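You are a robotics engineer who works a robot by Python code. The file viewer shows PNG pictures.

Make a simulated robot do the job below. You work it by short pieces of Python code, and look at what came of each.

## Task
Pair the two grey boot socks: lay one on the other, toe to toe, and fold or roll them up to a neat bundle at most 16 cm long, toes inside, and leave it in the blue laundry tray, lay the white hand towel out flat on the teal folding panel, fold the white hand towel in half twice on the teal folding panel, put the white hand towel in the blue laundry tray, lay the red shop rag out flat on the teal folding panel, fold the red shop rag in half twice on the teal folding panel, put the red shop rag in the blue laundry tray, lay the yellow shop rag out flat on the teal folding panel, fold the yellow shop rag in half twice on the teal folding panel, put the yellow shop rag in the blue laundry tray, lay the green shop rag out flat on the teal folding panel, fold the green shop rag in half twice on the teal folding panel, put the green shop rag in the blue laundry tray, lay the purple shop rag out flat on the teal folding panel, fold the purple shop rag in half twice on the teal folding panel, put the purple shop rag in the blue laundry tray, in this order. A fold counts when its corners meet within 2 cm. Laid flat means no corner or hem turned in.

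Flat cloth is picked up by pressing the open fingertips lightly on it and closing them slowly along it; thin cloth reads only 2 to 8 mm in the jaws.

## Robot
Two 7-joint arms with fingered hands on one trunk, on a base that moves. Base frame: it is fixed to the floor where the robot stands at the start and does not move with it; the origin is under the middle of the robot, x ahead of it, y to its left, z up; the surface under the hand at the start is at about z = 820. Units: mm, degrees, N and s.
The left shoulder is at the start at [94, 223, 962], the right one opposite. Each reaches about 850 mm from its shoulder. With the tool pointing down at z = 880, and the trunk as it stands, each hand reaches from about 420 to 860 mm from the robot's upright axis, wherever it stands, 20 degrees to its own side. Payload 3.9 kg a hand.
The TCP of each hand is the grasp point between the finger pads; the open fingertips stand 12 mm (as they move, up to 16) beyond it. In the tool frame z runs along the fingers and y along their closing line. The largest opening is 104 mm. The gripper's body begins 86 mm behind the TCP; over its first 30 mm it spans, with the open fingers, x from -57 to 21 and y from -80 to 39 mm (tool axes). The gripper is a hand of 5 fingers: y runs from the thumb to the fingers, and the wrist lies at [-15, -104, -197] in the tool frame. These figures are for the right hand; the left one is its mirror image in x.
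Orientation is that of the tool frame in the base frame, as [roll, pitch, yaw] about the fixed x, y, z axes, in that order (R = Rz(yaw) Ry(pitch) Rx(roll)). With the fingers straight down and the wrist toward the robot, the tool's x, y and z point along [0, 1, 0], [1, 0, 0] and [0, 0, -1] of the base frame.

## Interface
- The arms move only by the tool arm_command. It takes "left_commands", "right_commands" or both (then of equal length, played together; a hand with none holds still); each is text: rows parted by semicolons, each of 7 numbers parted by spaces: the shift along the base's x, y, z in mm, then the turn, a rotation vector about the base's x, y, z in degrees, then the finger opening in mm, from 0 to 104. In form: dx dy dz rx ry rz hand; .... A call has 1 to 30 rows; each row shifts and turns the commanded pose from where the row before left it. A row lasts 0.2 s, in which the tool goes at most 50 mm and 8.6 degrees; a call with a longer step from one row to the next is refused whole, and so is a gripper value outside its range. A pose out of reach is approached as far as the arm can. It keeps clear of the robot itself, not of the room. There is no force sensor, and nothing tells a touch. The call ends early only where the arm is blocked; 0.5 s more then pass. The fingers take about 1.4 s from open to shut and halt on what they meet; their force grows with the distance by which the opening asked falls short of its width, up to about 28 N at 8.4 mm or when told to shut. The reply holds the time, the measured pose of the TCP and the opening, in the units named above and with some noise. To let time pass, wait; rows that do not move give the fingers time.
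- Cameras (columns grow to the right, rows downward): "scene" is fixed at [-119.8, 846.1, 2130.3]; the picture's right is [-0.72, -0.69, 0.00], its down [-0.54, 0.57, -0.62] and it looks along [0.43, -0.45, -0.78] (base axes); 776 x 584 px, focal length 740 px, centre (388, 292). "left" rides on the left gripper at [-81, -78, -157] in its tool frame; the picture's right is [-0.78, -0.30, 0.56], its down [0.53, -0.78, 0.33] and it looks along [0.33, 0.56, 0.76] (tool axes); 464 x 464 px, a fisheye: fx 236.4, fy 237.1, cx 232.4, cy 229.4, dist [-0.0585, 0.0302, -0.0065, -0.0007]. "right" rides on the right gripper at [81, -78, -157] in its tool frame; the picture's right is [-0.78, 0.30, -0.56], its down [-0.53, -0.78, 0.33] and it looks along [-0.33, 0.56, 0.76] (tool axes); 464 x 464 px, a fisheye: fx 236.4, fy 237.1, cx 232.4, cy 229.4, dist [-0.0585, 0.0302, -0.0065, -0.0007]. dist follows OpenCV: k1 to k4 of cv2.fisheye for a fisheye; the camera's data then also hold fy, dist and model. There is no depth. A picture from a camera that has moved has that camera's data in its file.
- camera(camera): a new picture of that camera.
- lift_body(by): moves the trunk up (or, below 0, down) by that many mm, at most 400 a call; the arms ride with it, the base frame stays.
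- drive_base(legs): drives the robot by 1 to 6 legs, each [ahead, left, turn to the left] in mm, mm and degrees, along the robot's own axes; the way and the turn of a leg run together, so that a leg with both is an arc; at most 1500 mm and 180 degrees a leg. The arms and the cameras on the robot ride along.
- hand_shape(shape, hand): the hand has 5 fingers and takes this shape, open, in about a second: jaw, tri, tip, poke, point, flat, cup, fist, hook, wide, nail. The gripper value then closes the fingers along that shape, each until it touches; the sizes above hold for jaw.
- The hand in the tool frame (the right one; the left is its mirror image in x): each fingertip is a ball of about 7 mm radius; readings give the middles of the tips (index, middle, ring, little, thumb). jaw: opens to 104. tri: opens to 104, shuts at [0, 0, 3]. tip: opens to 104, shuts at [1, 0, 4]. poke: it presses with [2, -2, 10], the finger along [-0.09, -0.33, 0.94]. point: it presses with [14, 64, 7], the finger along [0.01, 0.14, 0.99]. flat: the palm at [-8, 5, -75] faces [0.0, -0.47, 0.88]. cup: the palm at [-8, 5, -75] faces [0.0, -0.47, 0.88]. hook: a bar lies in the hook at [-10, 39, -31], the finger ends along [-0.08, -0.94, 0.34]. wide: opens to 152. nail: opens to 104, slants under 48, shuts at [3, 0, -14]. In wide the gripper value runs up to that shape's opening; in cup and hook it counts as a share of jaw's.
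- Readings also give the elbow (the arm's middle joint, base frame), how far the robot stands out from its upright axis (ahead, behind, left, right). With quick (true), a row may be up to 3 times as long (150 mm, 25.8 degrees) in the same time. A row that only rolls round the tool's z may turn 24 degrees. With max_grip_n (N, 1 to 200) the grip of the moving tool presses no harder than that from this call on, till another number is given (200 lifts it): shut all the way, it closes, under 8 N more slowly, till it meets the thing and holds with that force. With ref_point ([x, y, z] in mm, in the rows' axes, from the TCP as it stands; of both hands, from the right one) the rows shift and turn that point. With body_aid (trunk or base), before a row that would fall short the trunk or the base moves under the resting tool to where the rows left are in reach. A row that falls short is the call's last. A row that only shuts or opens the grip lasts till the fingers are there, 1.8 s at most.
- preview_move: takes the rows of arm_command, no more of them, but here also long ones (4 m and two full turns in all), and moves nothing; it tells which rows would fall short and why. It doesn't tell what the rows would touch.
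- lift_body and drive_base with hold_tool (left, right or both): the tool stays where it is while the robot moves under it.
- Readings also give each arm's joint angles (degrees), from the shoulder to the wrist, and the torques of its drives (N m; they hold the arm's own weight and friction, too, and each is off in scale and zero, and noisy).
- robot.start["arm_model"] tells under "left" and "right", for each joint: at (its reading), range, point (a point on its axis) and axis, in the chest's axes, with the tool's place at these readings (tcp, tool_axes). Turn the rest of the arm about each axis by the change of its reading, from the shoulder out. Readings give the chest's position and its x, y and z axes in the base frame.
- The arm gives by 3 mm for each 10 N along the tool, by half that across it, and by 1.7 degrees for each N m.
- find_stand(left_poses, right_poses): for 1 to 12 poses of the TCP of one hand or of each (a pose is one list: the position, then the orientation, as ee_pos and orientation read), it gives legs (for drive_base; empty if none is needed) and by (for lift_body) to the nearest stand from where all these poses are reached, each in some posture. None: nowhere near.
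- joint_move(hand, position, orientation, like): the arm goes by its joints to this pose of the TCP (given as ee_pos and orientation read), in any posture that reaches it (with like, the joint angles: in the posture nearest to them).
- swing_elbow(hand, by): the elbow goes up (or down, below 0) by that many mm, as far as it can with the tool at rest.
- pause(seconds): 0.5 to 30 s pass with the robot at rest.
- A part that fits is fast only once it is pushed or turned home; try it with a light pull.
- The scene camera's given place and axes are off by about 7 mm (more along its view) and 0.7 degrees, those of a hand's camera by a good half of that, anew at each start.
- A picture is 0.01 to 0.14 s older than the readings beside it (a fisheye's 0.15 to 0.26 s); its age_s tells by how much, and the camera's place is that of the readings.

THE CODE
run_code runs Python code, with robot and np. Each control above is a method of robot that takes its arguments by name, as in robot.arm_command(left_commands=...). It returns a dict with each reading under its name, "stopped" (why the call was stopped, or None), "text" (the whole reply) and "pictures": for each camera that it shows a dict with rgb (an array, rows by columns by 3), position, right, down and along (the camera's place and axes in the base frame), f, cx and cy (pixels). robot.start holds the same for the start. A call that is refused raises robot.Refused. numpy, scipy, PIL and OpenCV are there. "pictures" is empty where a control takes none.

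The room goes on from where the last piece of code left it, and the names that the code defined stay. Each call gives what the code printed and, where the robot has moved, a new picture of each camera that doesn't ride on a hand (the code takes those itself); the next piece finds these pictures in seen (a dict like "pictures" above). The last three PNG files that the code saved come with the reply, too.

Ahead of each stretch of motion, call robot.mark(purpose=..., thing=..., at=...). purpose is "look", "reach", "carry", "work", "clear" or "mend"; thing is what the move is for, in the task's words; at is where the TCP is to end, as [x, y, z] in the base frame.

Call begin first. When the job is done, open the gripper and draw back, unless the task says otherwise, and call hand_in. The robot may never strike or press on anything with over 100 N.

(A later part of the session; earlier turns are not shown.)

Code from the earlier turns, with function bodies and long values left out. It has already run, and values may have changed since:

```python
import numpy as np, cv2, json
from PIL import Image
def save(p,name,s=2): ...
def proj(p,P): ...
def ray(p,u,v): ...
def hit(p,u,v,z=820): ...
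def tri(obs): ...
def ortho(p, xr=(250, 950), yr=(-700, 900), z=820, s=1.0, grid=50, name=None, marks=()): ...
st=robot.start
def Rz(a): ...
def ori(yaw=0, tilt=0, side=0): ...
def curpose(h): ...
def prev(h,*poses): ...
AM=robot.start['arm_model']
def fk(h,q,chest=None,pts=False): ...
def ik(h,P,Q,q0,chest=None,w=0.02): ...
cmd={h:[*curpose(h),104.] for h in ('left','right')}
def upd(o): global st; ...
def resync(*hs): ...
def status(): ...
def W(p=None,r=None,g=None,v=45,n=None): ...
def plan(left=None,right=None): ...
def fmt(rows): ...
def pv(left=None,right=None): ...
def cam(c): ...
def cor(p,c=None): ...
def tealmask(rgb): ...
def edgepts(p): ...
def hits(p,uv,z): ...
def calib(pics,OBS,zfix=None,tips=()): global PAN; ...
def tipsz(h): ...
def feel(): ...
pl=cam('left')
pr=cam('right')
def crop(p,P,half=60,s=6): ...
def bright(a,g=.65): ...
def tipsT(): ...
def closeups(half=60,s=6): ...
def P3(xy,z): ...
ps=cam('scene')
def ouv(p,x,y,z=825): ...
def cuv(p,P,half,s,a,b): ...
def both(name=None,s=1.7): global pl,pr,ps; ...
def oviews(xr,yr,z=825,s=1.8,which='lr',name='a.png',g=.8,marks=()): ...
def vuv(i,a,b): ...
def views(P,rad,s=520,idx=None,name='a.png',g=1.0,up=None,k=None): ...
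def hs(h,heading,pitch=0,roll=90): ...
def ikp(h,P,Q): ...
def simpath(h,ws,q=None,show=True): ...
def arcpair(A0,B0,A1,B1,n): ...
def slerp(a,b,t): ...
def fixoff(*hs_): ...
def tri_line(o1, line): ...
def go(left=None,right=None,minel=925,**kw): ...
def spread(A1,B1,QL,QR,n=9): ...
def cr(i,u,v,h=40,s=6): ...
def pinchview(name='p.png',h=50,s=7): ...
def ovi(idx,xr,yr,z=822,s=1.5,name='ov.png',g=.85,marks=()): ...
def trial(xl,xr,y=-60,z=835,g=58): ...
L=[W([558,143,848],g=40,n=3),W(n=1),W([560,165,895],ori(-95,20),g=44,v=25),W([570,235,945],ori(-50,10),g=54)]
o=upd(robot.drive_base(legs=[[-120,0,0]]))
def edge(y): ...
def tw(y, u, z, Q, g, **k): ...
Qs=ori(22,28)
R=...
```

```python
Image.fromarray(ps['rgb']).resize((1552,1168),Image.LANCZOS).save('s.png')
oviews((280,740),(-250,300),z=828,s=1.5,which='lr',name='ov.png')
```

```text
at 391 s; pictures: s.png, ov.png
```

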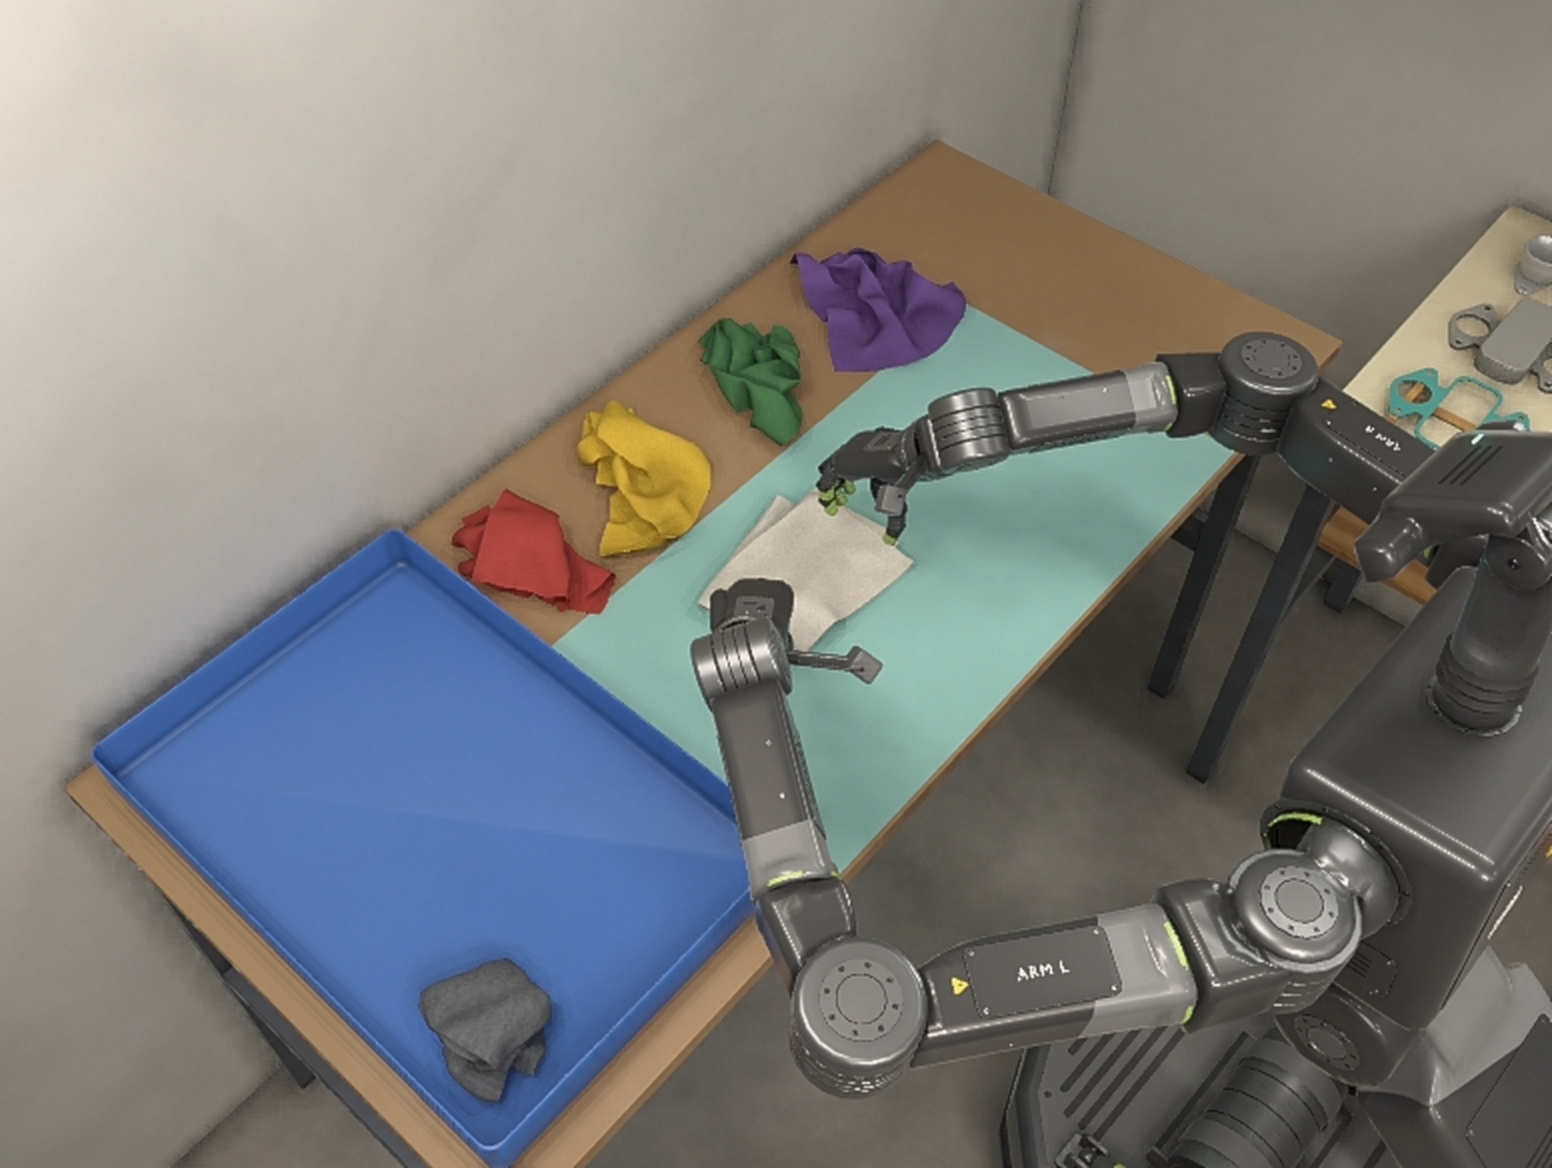

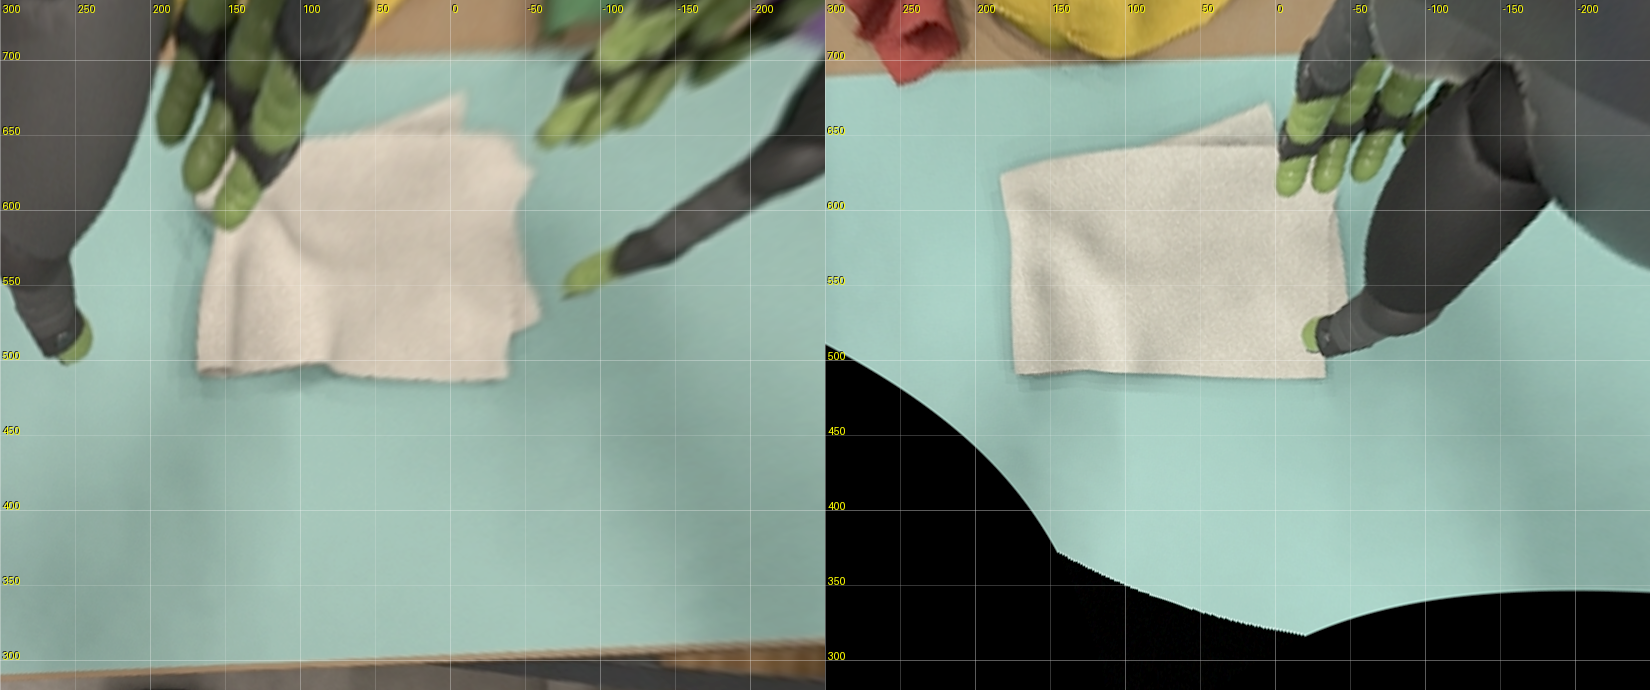

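```python
print(st['chest position'],np.round(st['chest axes'],3).tolist());print(AM['right']['range'])
ca=np.array(st['chest axes']).T;cp0=np.array(st['chest position'])
def best(h,P,Q,ch):
    b=None
    for q0 in (st[h+'_joint angles'],[60,30,-80,120,60,-50,20] if h=='right' else [60,30,-80,120,60,-50,20]):
        q,e=ik(h,P,Q,np.array(q0,float),ch,w=.01)
        if b is None or e<b[1]-.5: b=(q,e,fk(h,q,ch,pts=True)[2][3])
    return b
for dx,dz in ((0,0),(0,50),(-40,0),(-80,0),(-80,-50),(-40,50)):
    ch=(cp0+[dx,0,dz],ca);print('dx',dx,'dz',dz)
    for y in (-190,-130,-55):
        s=''
        for tl,yw in ((28,10),(28,25),(28,35),(40,25),(40,40)):
            Q=ori(yw,tl);w=tw(y,35,800,Q,66);q,e,el=best('right',w['p'],Q,ch);s+=' | t%d y%d e%.0f q4 %.0f el %.0f'%(tl,yw,e,q[3],el[2])
        for tl in (0,-15):
            q,e,el=best('right',np.array([560,y,845.]),ori(15,tl),ch);s+=' || far t%d e%.0f q4 %.0f'%(tl,e,q[3])
        print(y,s)
```

```text
[-110.3, 0.5, 1093.6] [[0.993, -0.0, -0.121], [0.0, 1.0, -0.002], [0.121, 0.002, 0.993]]
[[-66.0, 170.0], [-23.0, 147.0], [-147.0, 147.0], [2.0, 144.0], [-164.0, 164.0], [-115.0, 115.0], [-172.0, 172.0]]
dx 0 dz 0
-190  | t28 y10 e0 q4 142 el 1016 | t28 y25 e0 q4 139 el 1032 | t28 y35 e0 q4 135 el 1037 | t40 y25 e0 q4 138 el 1031 | t40 y40 e0 q4 132 el 1042 || far t0 e0 q4 70 || far t-15 e0 q4 49
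-130  | t28 y10 e0 q4 141 el 984 | t28 y25 e0 q4 140 el 995 | t28 y35 e0 q4 137 el 1001 | t40 y25 e0 q4 139 el 989 | t40 y40 e0 q4 135 el 978 || far t0 e0 q4 69 || far t-15 e0 q4 47
-55  | t28 y10 e0 q4 137 el 966 | t28 y25 e0 q4 137 el 964 | t28 y35 e0 q4 136 el 965 | t40 y25 e0 q4 138 el 950 | t40 y40 e0 q4 135 el 939 || far t0 e0 q4 65 || far t-15 e0 q4 40
dx 0 dz 50
-190  | t28 y10 e0 q4 136 el 1045 | t28 y25 e0 q4 133 el 1058 | t28 y35 e0 q4 129 el 1055 | t40 y25 e0 q4 131 el 1063 | t40 y40 e0 q4 125 el 1085 || far t0 e0 q4 68 || far t-15 e0 q4 47
-130  | t28 y10 e0 q4 135 el 1014 | t28 y25 e0 q4 134 el 1023 | t28 y35 e0 q4 131 el 1023 | t40 y25 e0 q4 132 el 1025 | t40 y40 e0 q4 128 el 938 || far t0 e0 q4 67 || far t-15 e0 q4 45
-55  | t28 y10 e0 q4 131 el 993 | t28 y25 e0 q4 131 el 992 | t28 y35 e0 q4 130 el 990 | t40 y25 e0 q4 130 el 988 | t40 y40 e0 q4 128 el 970 || far t0 e0 q4 63 || far t-15 e0 q4 37
dx -40 dz 0
-190  | t28 y10 e0 q4 135 el 1013 | t28 y25 e0 q4 132 el 1021 | t28 y35 e0 q4 128 el 1024 | t40 y25 e0 q4 132 el 1018 | t40 y40 e0 q4 125 el 958 || far t0 e0 q4 55 || far t-15 e0 q4 16
-130  | t28 y10 e0 q4 135 el 988 | t28 y25 e0 q4 133 el 992 | t28 y35 e0 q4 130 el 995 | t40 y25 e0 q4 133 el 982 | t40 y40 e0 q4 128 el 936 || far t0 e0 q4 54 || far t-15 e1 q4 8
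-55  | t28 y10 e0 q4 131 el 974 | t28 y25 e0 q4 131 el 968 | t28 y35 e0 q4 129 el 968 | t40 y25 e0 q4 132 el 951 | t40 y40 e0 q4 129 el 925 || far t0 e0 q4 48 || far t-15 e9 q4 7
dx -80 dz 0
-190  | t28 y10 e0 q4 128 el 1008 | t28 y25 e0 q4 124 el 1011 | t28 y35 e0 q4 121 el 1016 | t40 y25 e0 q4 125 el 994 | t40 y40 e0 q4 118 el 962 || far t0 e0 q4 31 || far t-15 e26 q4 7
-130  | t28 y10 e0 q4 128 el 989 | t28 y25 e0 q4 126 el 989 | t28 y35 e0 q4 123 el 991 | t40 y25 e0 q4 127 el 969 | t40 y40 e0 q4 121 el 939 || far t0 e0 q4 29 || far t-15 e28 q4 7
-55  | t28 y10 e0 q4 124 el 979 | t28 y25 e0 q4 124 el 971 | t28 y35 e0 q4 122 el 968 | t40 y25 e0 q4 125 el 948 | t40 y40 e0 q4 122 el 912 || far t0 e0 q4 12 || far t-15 e36 q4 7
dx -80 dz -50
-190  | t28 y10 e0 q4 132 el 981 | t28 y25 e0 q4 128 el 988 | t28 y35 e0 q4 125 el 996 | t40 y25 e0 q4 130 el 970 | t40 y40 e0 q4 123 el 955 || far t0 e0 q4 32 || far t-15 e26 q4 7
-130  | t28 y10 e0 q4 132 el 964 | t28 y25 e0 q4 130 el 966 | t28 y35 e0 q4 127 el 972 | t40 y25 e0 q4 132 el 942 | t40 y40 e0 q4 126 el 929 || far t0 e0 q4 31 || far t-15 e28 q4 7
-55  | t28 y10 e0 q4 128 el 956 | t28 y25 e0 q4 128 el 949 | t28 y35 e0 q4 126 el 949 | t40 y25 e0 q4 130 el 919 | t40 y40 e0 q4 126 el 912 || far t0 e0 q4 17 || far t-15 e36 q4 7
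dx -40 dz 50
-190  | t28 y10 e0 q4 129 el 1041 | t28 y25 e0 q4 126 el 1044 | t28 y35 e0 q4 123 el 1037 | t40 y25 e0 q4 125 el 1051 | t40 y40 e0 q4 119 el 1076 || far t0 e0 q4 52 || far t-15 e2 q4 7
-130  | t28 y10 e0 q4 129 el 1017 | t28 y25 e0 q4 127 el 1018 | t28 y35 e0 q4 125 el 1013 | t40 y25 e0 q4 126 el 1018 | t40 y40 e0 q4 122 el 939 || far t0 e0 q4 51 || far t-15 e4 q4 7
-55  | t28 y10 e0 q4 125 el 1000 | t28 y25 e0 q4 125 el 994 | t28 y35 e0 q4 124 el 989 | t40 y25 e0 q4 125 el 988 | t40 y40 e0 q4 122 el 927 || far t0 e0 q4 45 || far t-15 e12 q4 7
at 391 s; pictures: none, as the robot has not moved
```

```python
robot.mark(purpose='mend',thing='white hand towel',at=[337,-50,835.5])
o=upd(robot.lift_body(by=50,hold_tool='both'));print(o['stopped'],st['chest position'],np.round(st['chest axes'][0],3));resync();status()
Qp=ori(3,-0.5)
R=[W([548,40,858],Qp,60),W([548,40,835.5],v=14),W(n=1),W([337,-50,835.5],v=28),W(n=1),W([335,-54,868],ori(10,8),64,v=30),tw(-108,48,850,ori(22,28),70)]
print(pv(None,R));simpath('right',R)
```

```text
None [-124.8, 1.5, 1143.5] [ 0.998 -0.    -0.068]
left [450.4 230.  945.8] err [0. 0. 0.] ang 0.0 gap 53.2 elbow [105.0, 488.0, 1129.0] q [90, 57, -88, 90, 107, -45, -26]
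right [530.    6.4 895.9] err [0. 0. 0.] ang 0.0 gap 58.1 elbow [236.0, -257.0, 1107.0] q [88, 10, -89, 65, 54, -65, 58]
every row is in reach
right maxerr 0 min elbow z 1062 min wrist z 998 q [73, 54, -105, 139, -10, -66, 90] elbow [107.0, -474.0, 1062.0] wrist [121.0, -178.0, 998.0]
at 393 s; pictures: scene
```

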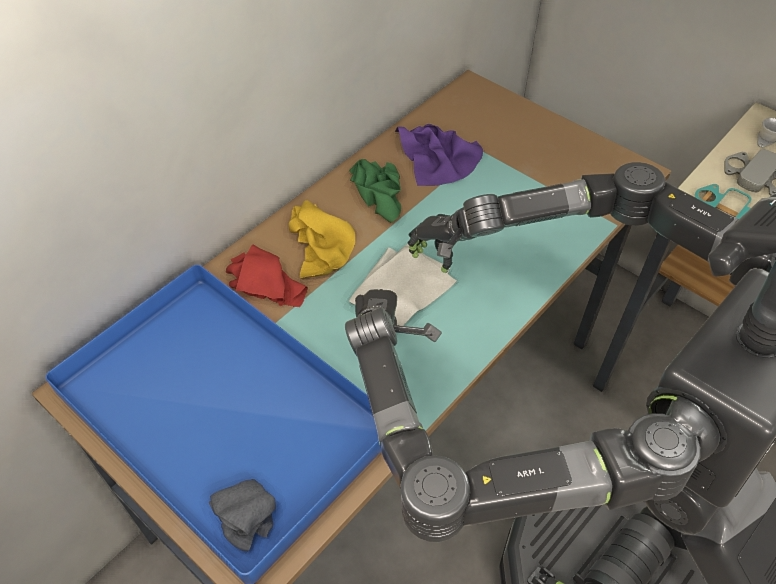

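```python
go(None,R)
both('b.png');oviews((230,520),(-250,120),z=824,s=2.4,which='lr',name='ov.png')
```

```text
t=397.2 rows 20
left [450.5 229.7 946. ] err [ 0.1 -0.3  0.2] ang 0.0 gap 53.2 elbow [103.0, 486.0, 1133.0] q [90, 57, -88, 89, 107, -44, -26]
right [287.1 -94.6 874.7] err [0.1 0.1 2.1] ang 0.1 gap 68.2 elbow [104.0, -478.0, 1064.0] q [73, 54, -105, 139, -10, -66, 91]
at 397 s; pictures: scene, b.png, ov.png
```

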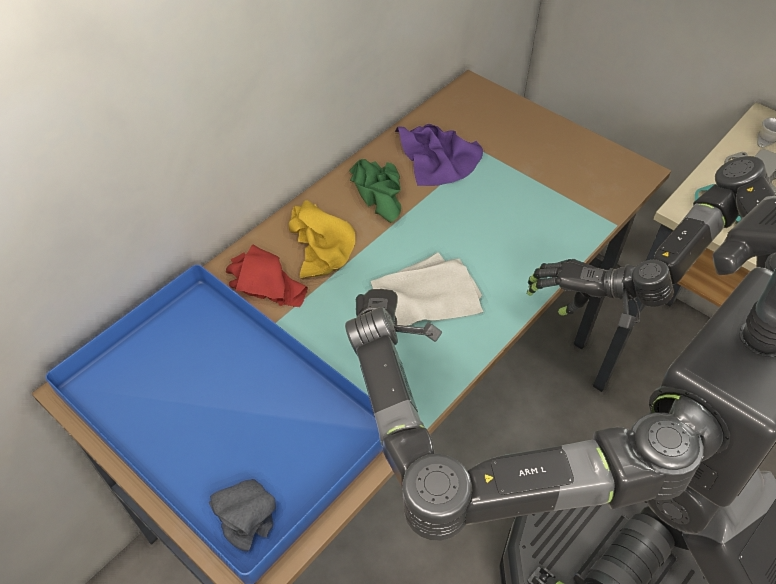

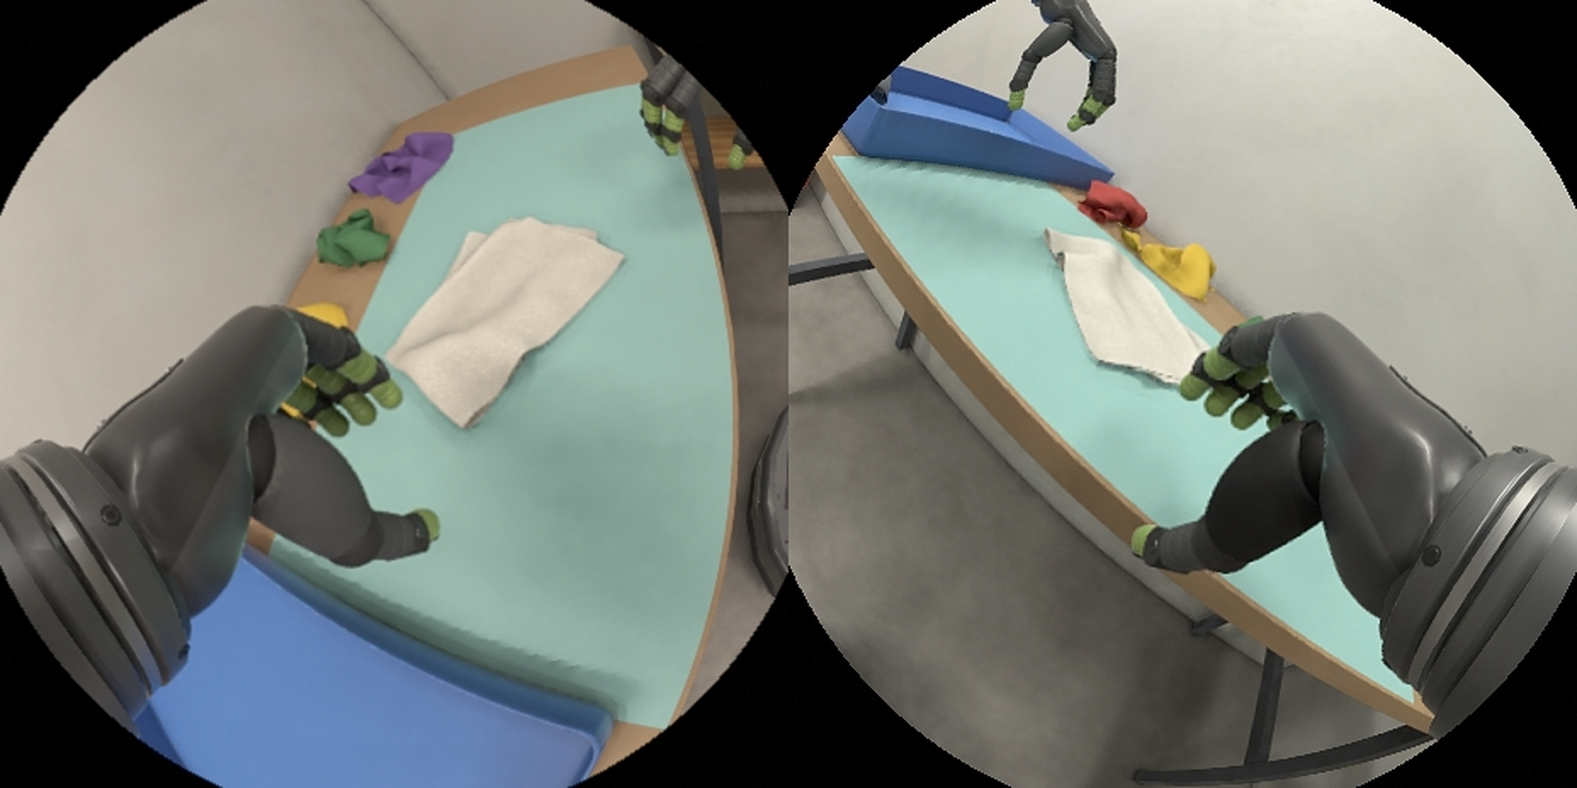

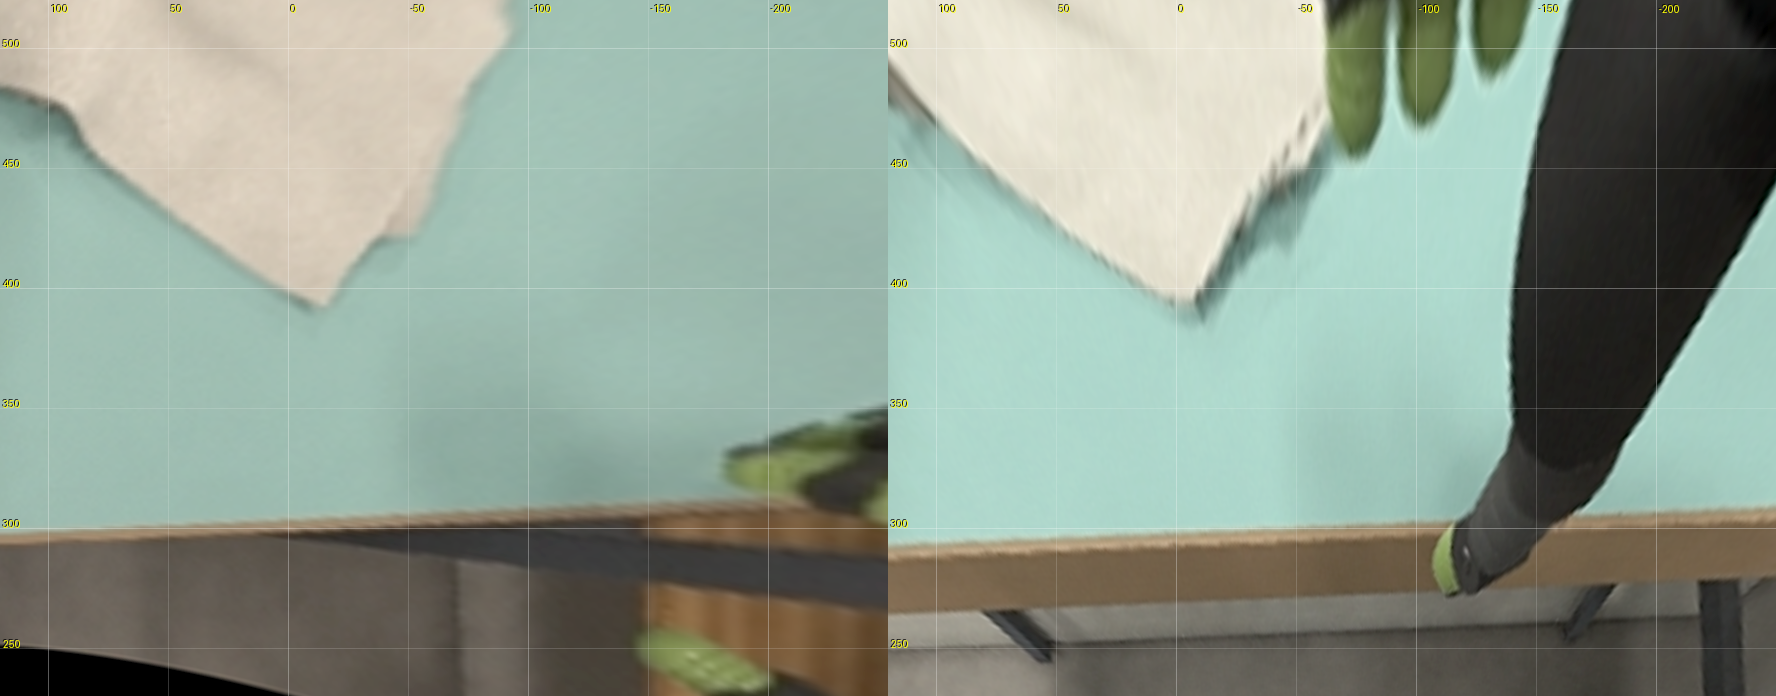

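```python
Qp=ori(3,0.2)
R=[W([400,-25,872],ori(8,10),56),W([462,3,856],Qp,52),W([462,3,833],v=14),W(n=1)]
go(None,R,quiet=True);feel()
```

```text
left cmdz 945.8 z 946.3 tips [941.2 941.4 946.  957.9 930.4] gap 53.2 tq [13.95, 0.93, 7.57, 0.77, 0.28, 0.93, -0.1]
right cmdz 833.0 z 835.4 tips [824.5 823.8 828.9 840.8 824.5] gap 52.1 tq [15.18, 0.97, 7.4, 0.75, -0.81, 0.06, -0.01]
at 399 s; pictures: scene
```

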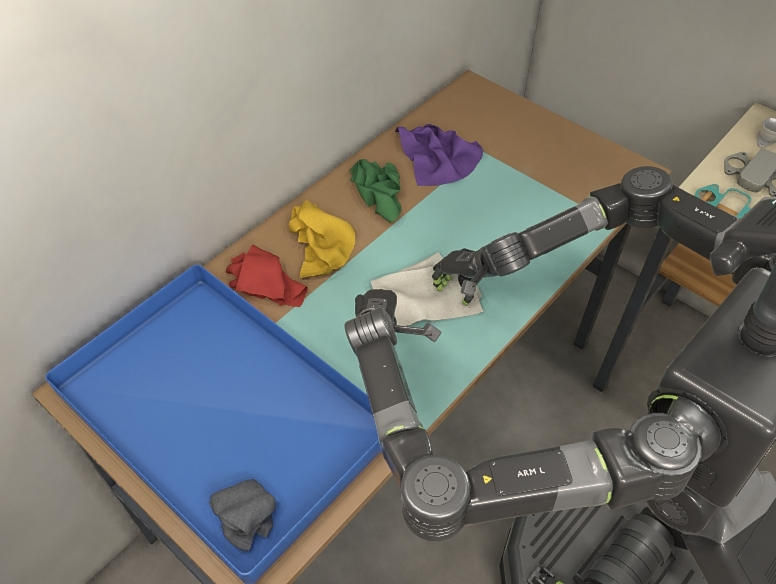

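```python
robot.mark(purpose='mend',thing='white hand towel',at=[342,-75,831])
R=[W([342,-75,831],v=25),W(n=2),W([341,-76,864],ori(6,6),60,v=30),tw(-92,52,846,ori(15,28),70)]
go(None,R)
both('b.png');oviews((230,520),(-250,120),z=824,s=2.4,which='lr',name='ov.png')
```

```text
t=402.3 rows 13
left [450.8 230.  946.2] err [0.4 0.  0.4] ang 0.0 gap 53.2 elbow [104.0, 485.0, 1132.0] q [90, 57, -88, 89, 107, -45, -26]
right [284.3 -83.4 870.9] err [ 0.7 -0.6  2.3] ang 0.3 gap 69.0 elbow [136.0, -442.0, 1055.0] q [73, 46, -107, 140, -10, -81, 96]
at 402 s; pictures: scene, b.png, ov.png
```

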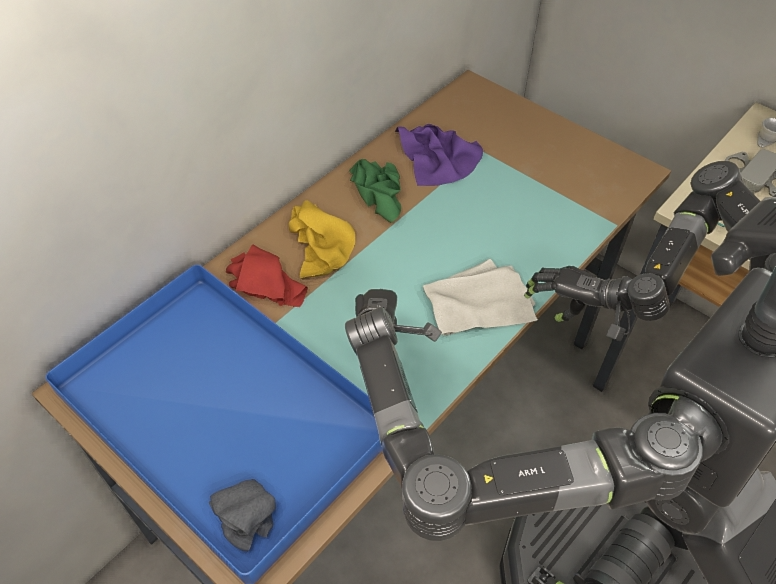

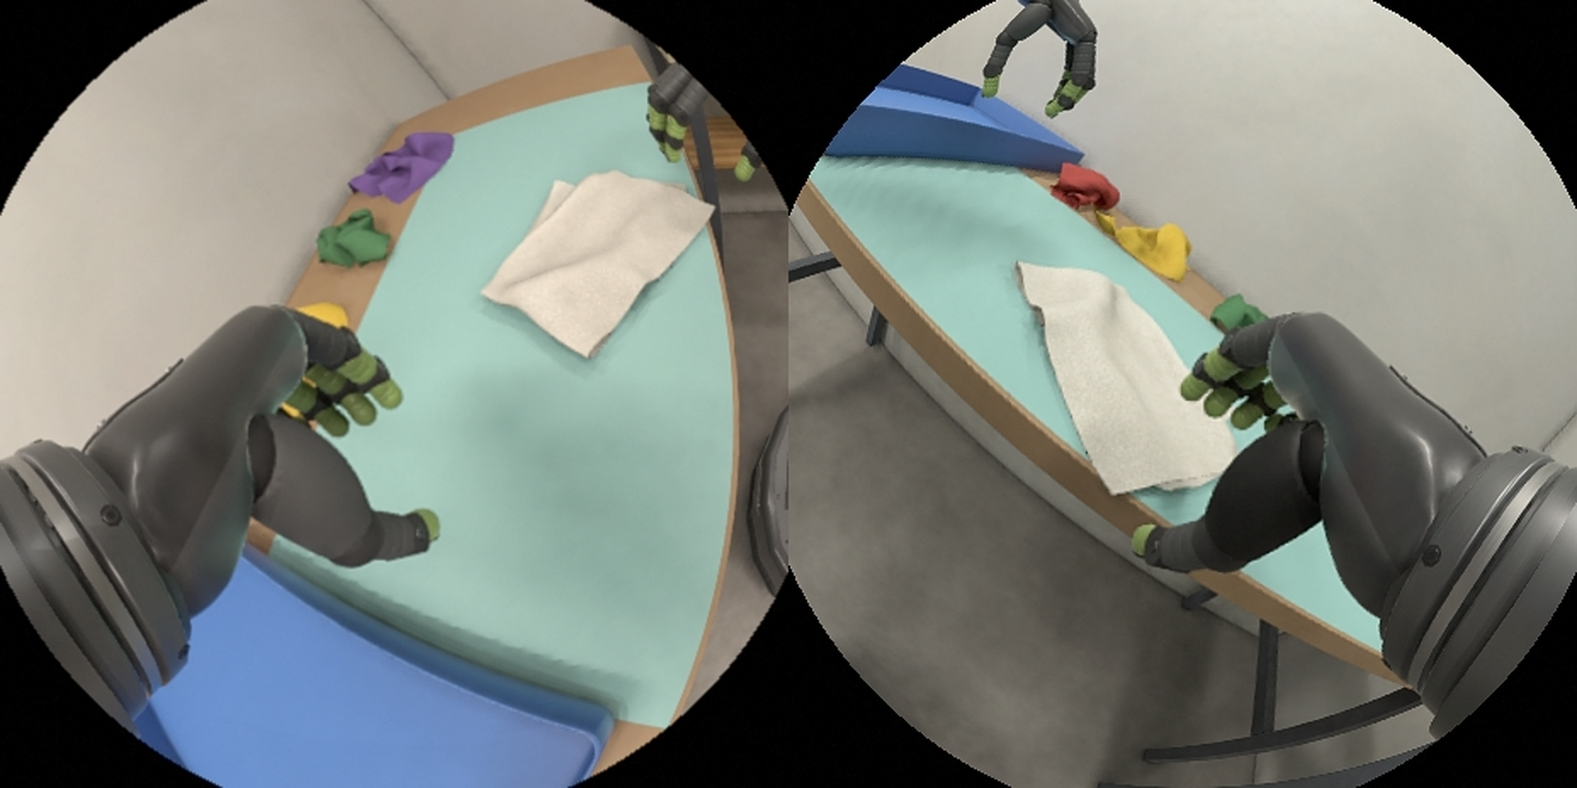

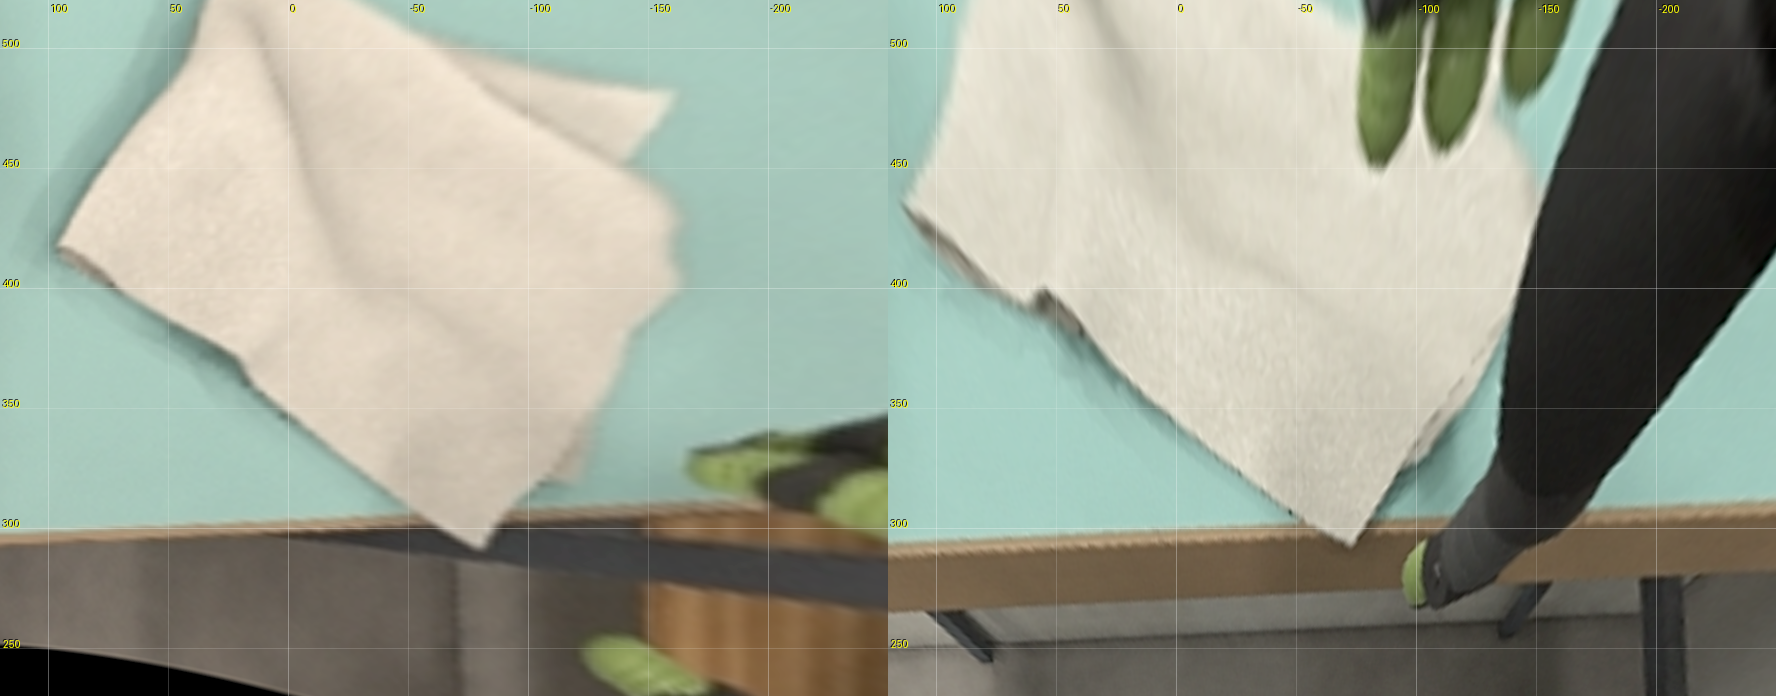

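```python
tipsT()
print(tri([ouv(pl,291,-81,824),ouv(pr,292,-73,824)]))
KZ=2.3/245;X0={'right':530.,'left':450.}
def off(h,p): return np.array([0,0,KZ*(X0[h]-p[0])])
def recal(*hs_):
    for h in hs_ or ('left','right'):
        p=curpose(h)[0];e=p-cmd[h][0];cmd[h][0]=cmd[h][0]+[e[0],e[1],0];X0[h]=p[0]+e[2]/KZ
def adj(h,ws): return None if not ws else [w if (w is None or w['p'] is None) else dict(w,p=np.array(w['p'],float)-off(h,w['p'])) for w in ws]
def G(L=None,R=None,**k): return go(adj('left',L),adj('right',R),**k)
def PV(L=None,R=None):
    for h,w in (('left',L),('right',R)):
        if w: simpath(h,adj(h,w))
    return pv(adj('left',L),adj('right',R))
def fw(h,P,Q,g,**k):
    # waypoint from the middle between index and middle finger balls
    sx=-2.5 if h=='right' else 2.5
    return W(np.array(P,float)-Q.apply([sx,g/2+7,3.6]),Q,g,**k)
def thumbat(w): return (w['p']+w['r'].apply([0,-(w['g']/2+7),3.3])).round(1)
for tl,yw in ((50,15),(50,30),(45,20)):
    Q=ori(yw,tl)
    R=[fw('right',[318,-74,850],Q,50),fw('right',[318,-74,827.5],Q,46,v=12),fw('right',[304,-76,827.5],Q,40,v=10),fw('right',[304,-76,828.5],Q,12,n=3),fw('right',[304,-76,836],Q,0,n=3)]
    print(tl,yw,PV(None,R));print([thumbat(w).tolist() for w in R])
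```

```text
[[-6.8, 34.0, 4.4], [10.8, 33.8, 4.0], [26.8, 35.4, -0.5], [43.2, 36.5, -12.5], [0.1, -34.9, 2.6]] [[5.6, 42.4, 4.1], [-11.6, 42.0, 4.9], [-28.4, 42.4, 0.1], [-42.2, 41.6, -12.7], [0.1, -42.2, 3.6]]
(array([290.7, -73.7, 827.5]), [2.0, 2.0])
right maxerr 0 min elbow z 977 min wrist z 851 q [59, 42, -114, 125, -51, -82, 108] elbow [115.0, -427.0, 989.0] wrist [89.0, -146.0, 878.0]
50 15 every row is in reach
[[277.4, -82.3, 801.2], [279.9, -81.6, 781.7], [269.6, -82.6, 786.3], [287.0, -78.0, 808.8], [294.4, -76.0, 825.5]]
right maxerr 0 min elbow z 1011 min wrist z 851 q [62, 51, -115, 123, -60, -60, 118] elbow [93.0, -466.0, 1021.0] wrist [115.0, -200.0, 878.0]
50 30 every row is in reach
[[280.9, -92.5, 801.2], [283.2, -91.2, 781.7], [272.5, -91.3, 786.3], [288.1, -82.3, 808.8], [294.8, -78.4, 825.5]]
right maxerr 0 min elbow z 999 min wrist z 872 q [62, 46, -114, 127, -45, -73, 108] elbow [111.0, -444.0, 1010.0] wrist [101.0, -163.0, 897.0]
45 20 every row is in reach
[[274.4, -87.2, 805.0], [277.1, -86.2, 785.3], [267.1, -86.8, 789.5], [285.7, -80.0, 810.3], [293.6, -77.1, 826.3]]
at 402 s; pictures: scene
```

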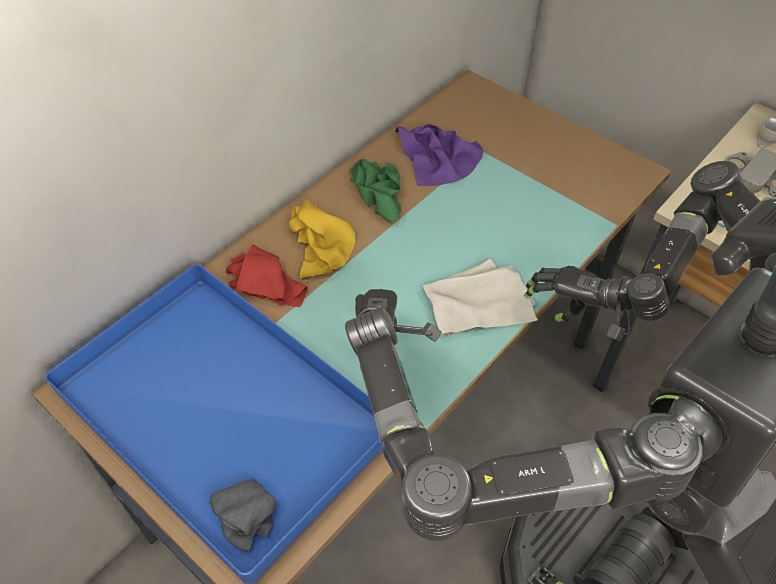

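```python
robot.mark(purpose='mend',thing='white hand towel',at=[285,-80,810])
Q=ori(15,50)
R=[fw('right',[320,-72,848],Q,58),fw('right',[322,-72,827.3],Q,54,v=12),W(n=1),fw('right',[304,-74,827.3],Q,44,v=9)]
G(None,R);print(tipsz('right').round(1))
both('b.png');views([295,-76,820],70,520,idx=[-3,-2,-1],name='v.png')
```

```text
t=404.3 rows 8
left [450.5 228.9 946.5] err [ 0.1 -1.1  0.7] ang 0.0 gap 53.2 elbow [104.0, 485.0, 1132.0] q [90, 57, -88, 89, 107, -44, -26]
right [283.6 -77.8 807.4] err [ 0.9 -0.7  2.3] ang 0.3 gap 43.5 elbow [110.0, -425.0, 979.0] q [56, 41, -117, 122, -55, -84, 111]
[[ 303.8  -65.6  828.3]
 [ 309.4  -82.3  830. ]
 [ 308.7  -98.4  828.7]
 [ 304.6 -115.3  838.2]
 [ 270.1  -81.5  786. ]]
at 405 s; pictures: scene, b.png, v.png
```

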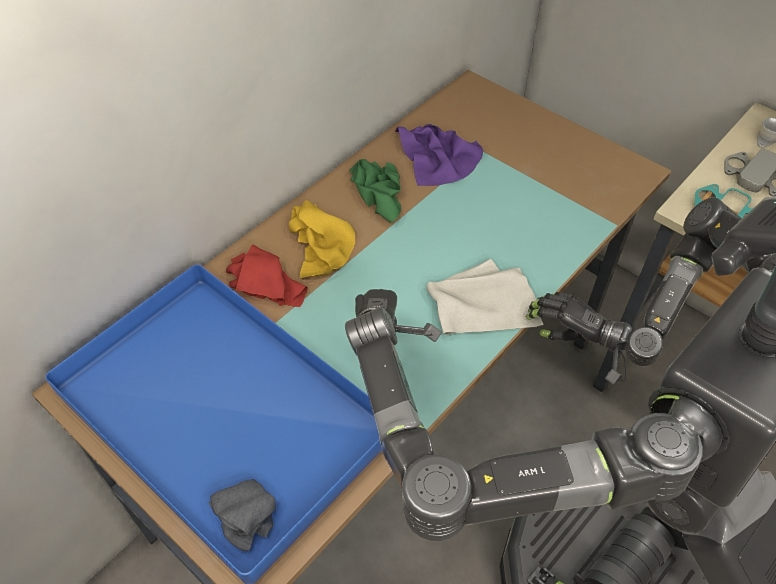

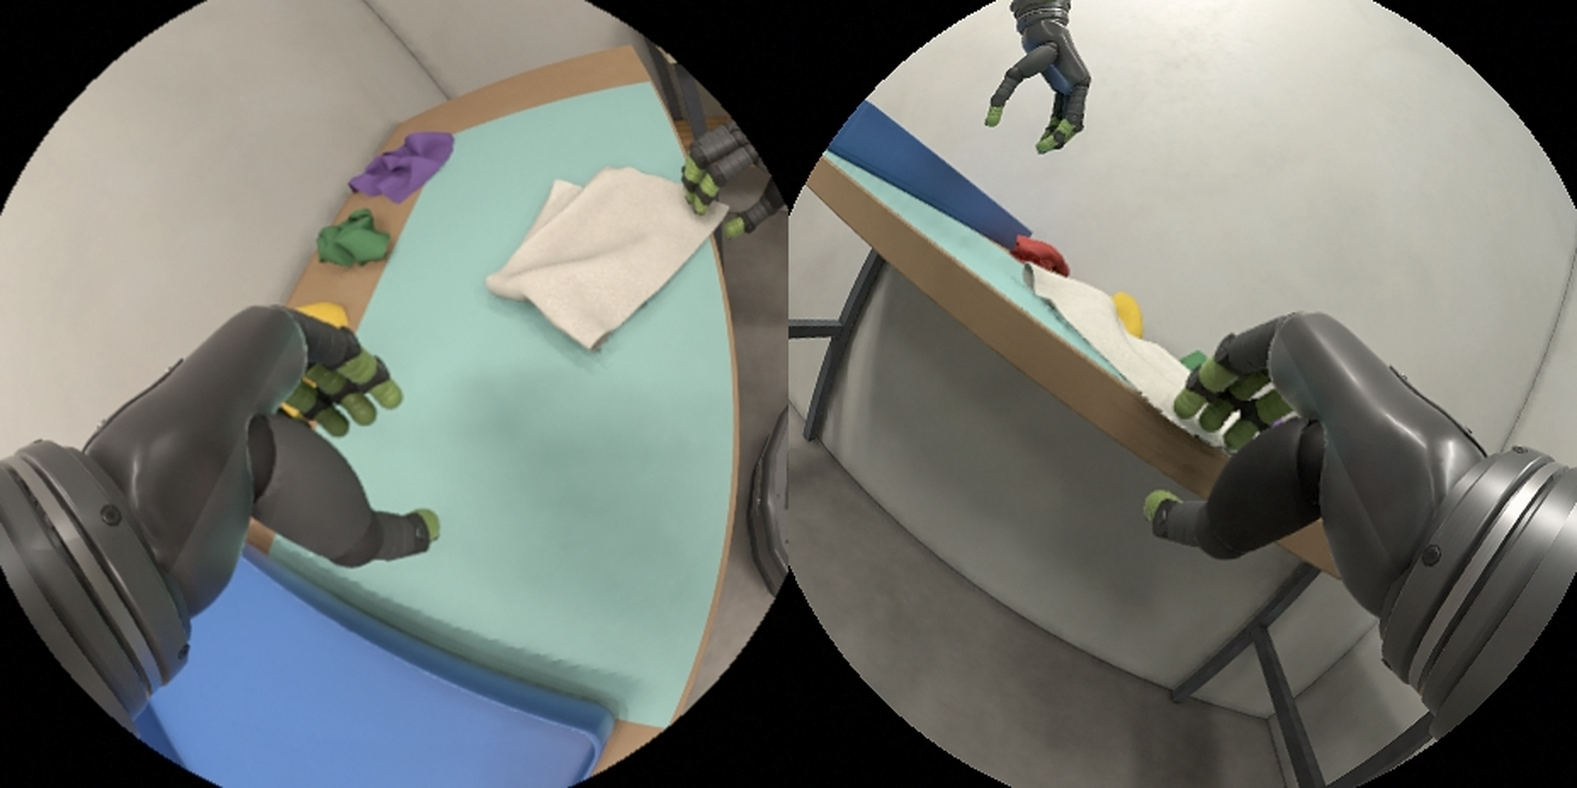

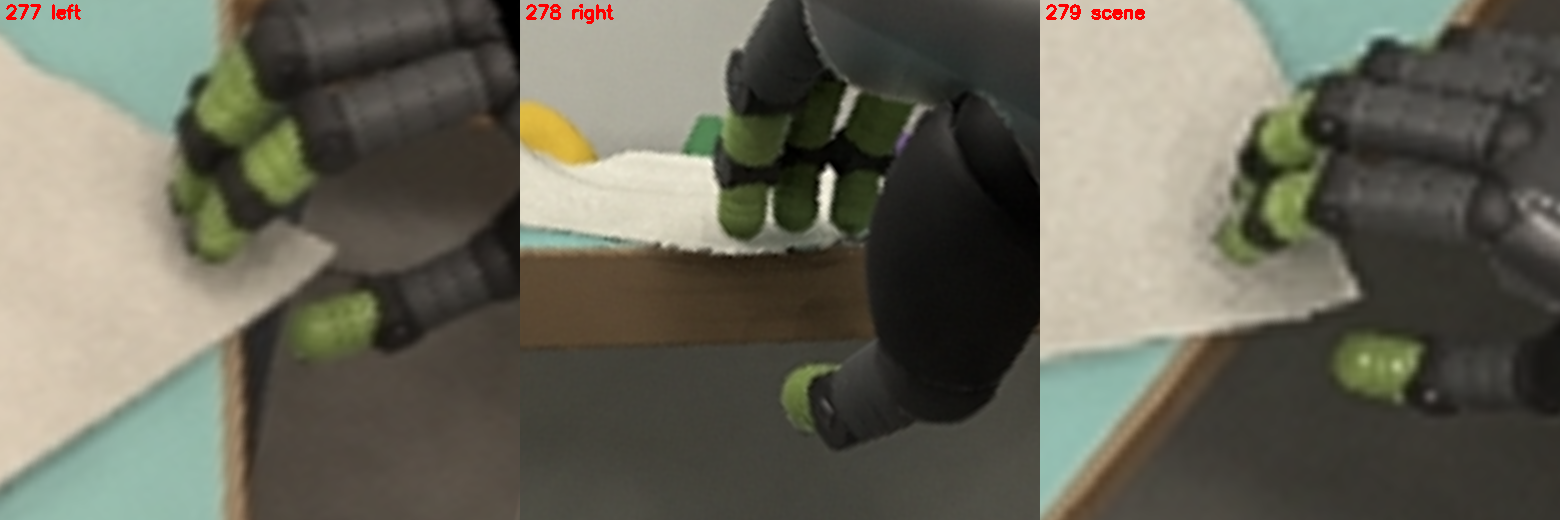

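```python
robot.mark(purpose='mend',thing='white hand towel',at=[330,-70,900])
R=[fw('right',[304,-74,829],Q,12,n=3),fw('right',[302,-74,836],Q,0,n=2),W(n=2)]
G(None,R,max_grip_n=14)
R=[W([315,-72,880],v=30)]
G(None,R)
both();views(curpose('right')[0],60,520,idx=[-3,-2,-1],name='v.png')
```

```text
t=406.6 rows 7
left [450.4 229.  946.6] err [ 0.  -1.   0.8] ang 0.0 gap 53.2 elbow [104.0, 485.0, 1132.0] q [90, 57, -88, 89, 107, -44, -26]
right [293.5 -74.9 832.8] err [-0.8 -1.4  2.1] ang 0.3 gap 0.1 elbow [118.0, -429.0, 990.0] q [60, 42, -115, 126, -51, -83, 109]
t=407.9 rows 2
left [450.6 228.9 946.4] err [ 0.2 -1.1  0.6] ang 0.0 gap 53.2 elbow [104.0, 485.0, 1132.0] q [90, 57, -88, 89, 107, -44, -26]
right [314.7 -72.9 879. ] err [-0.3 -0.9  1. ] ang 0.5 gap 0.1 elbow [126.0, -435.0, 1018.0] q [65, 44, -112, 130, -43, -81, 105]
at 409 s; pictures: scene, v.png
```

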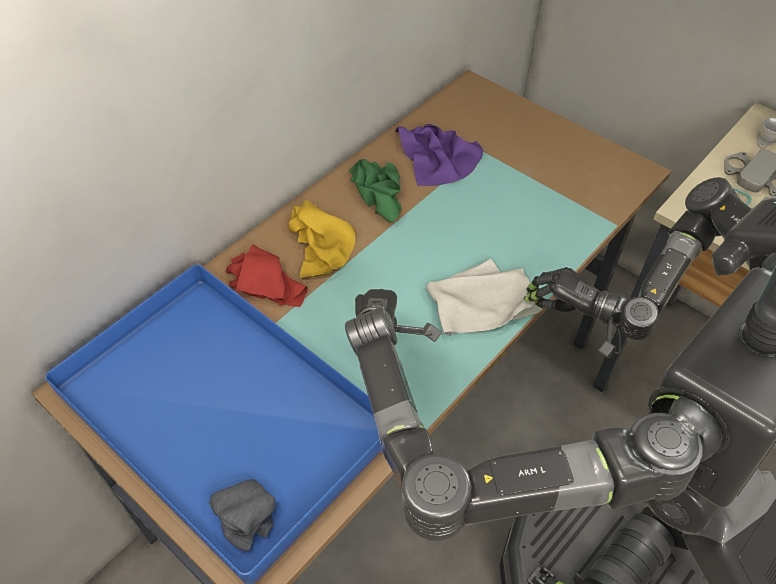

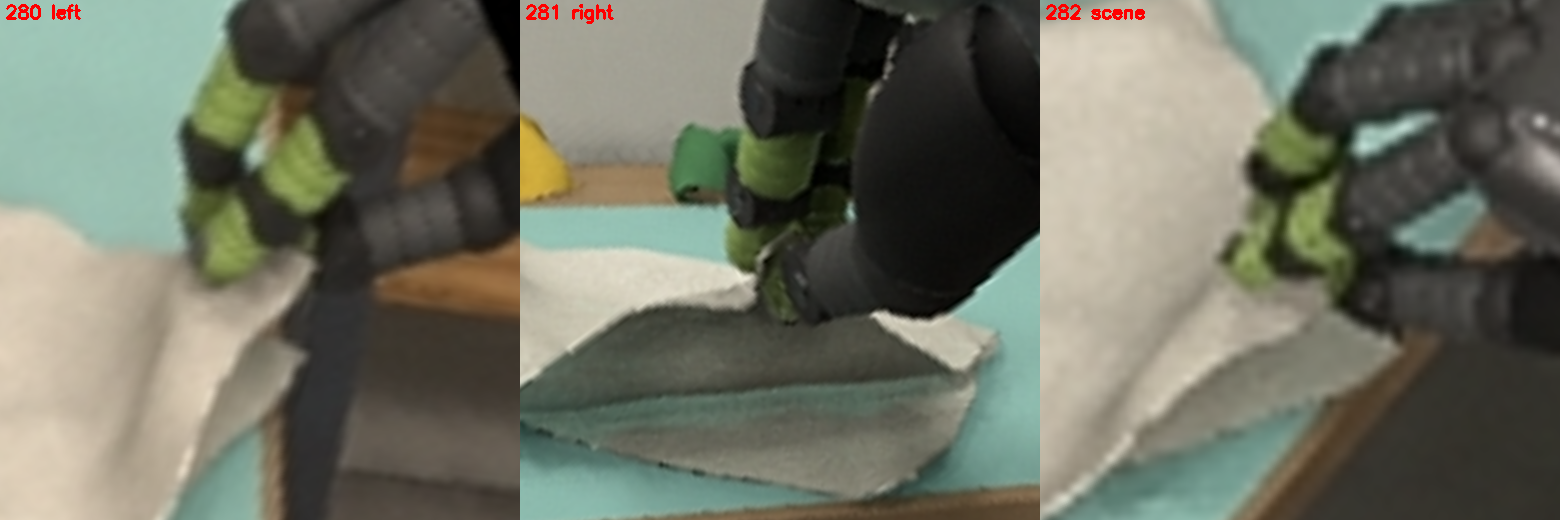

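```python
robot.mark(purpose='mend',thing='white hand towel',at=[420,-70,1345])
R=[W([400,-50,1000],v=40),W([420,-70,1345],ori(15,52),v=45),W(n=2)]
L=[W(),W([400,190,965],hs('left',-60,15),48),W()]
print(PV(L,R))
G(L,R);robot.pause(seconds=1)
both('b.png');views([420,-50,1080],300,780,idx=[-3,-1],name='v.png')
```

```text
left maxerr 0 min elbow z 941 min wrist z 1001 q [15, 52, -21, 121, 22, -30, 113] elbow [-31.0, 476.0, 941.0] wrist [212.0, 306.0, 1001.0]
right maxerr 0 min elbow z 1034 min wrist z 955 q [122, 39, -77, 110, 43, -66, 68] elbow [142.0, -415.0, 1273.0] wrist [212.0, -141.0, 1383.0]
every row is in reach
t=417.9 rows 19
left [402.2 188.8 963.9] err [ 2.2 -1.2 -0.6] ang 0.1 gap 49.2 elbow [-24.0, 485.0, 964.0] q [17, 55, -26, 121, 16, -29, 121]
right [ 419.9  -72.4 1344.8] err [-0.1 -2.4  0.8] ang 0.1 gap 0.1 elbow [141.0, -420.0, 1279.0] q [123, 40, -78, 111, 43, -66, 69]
at 420 s; pictures: scene, b.png, v.png
```

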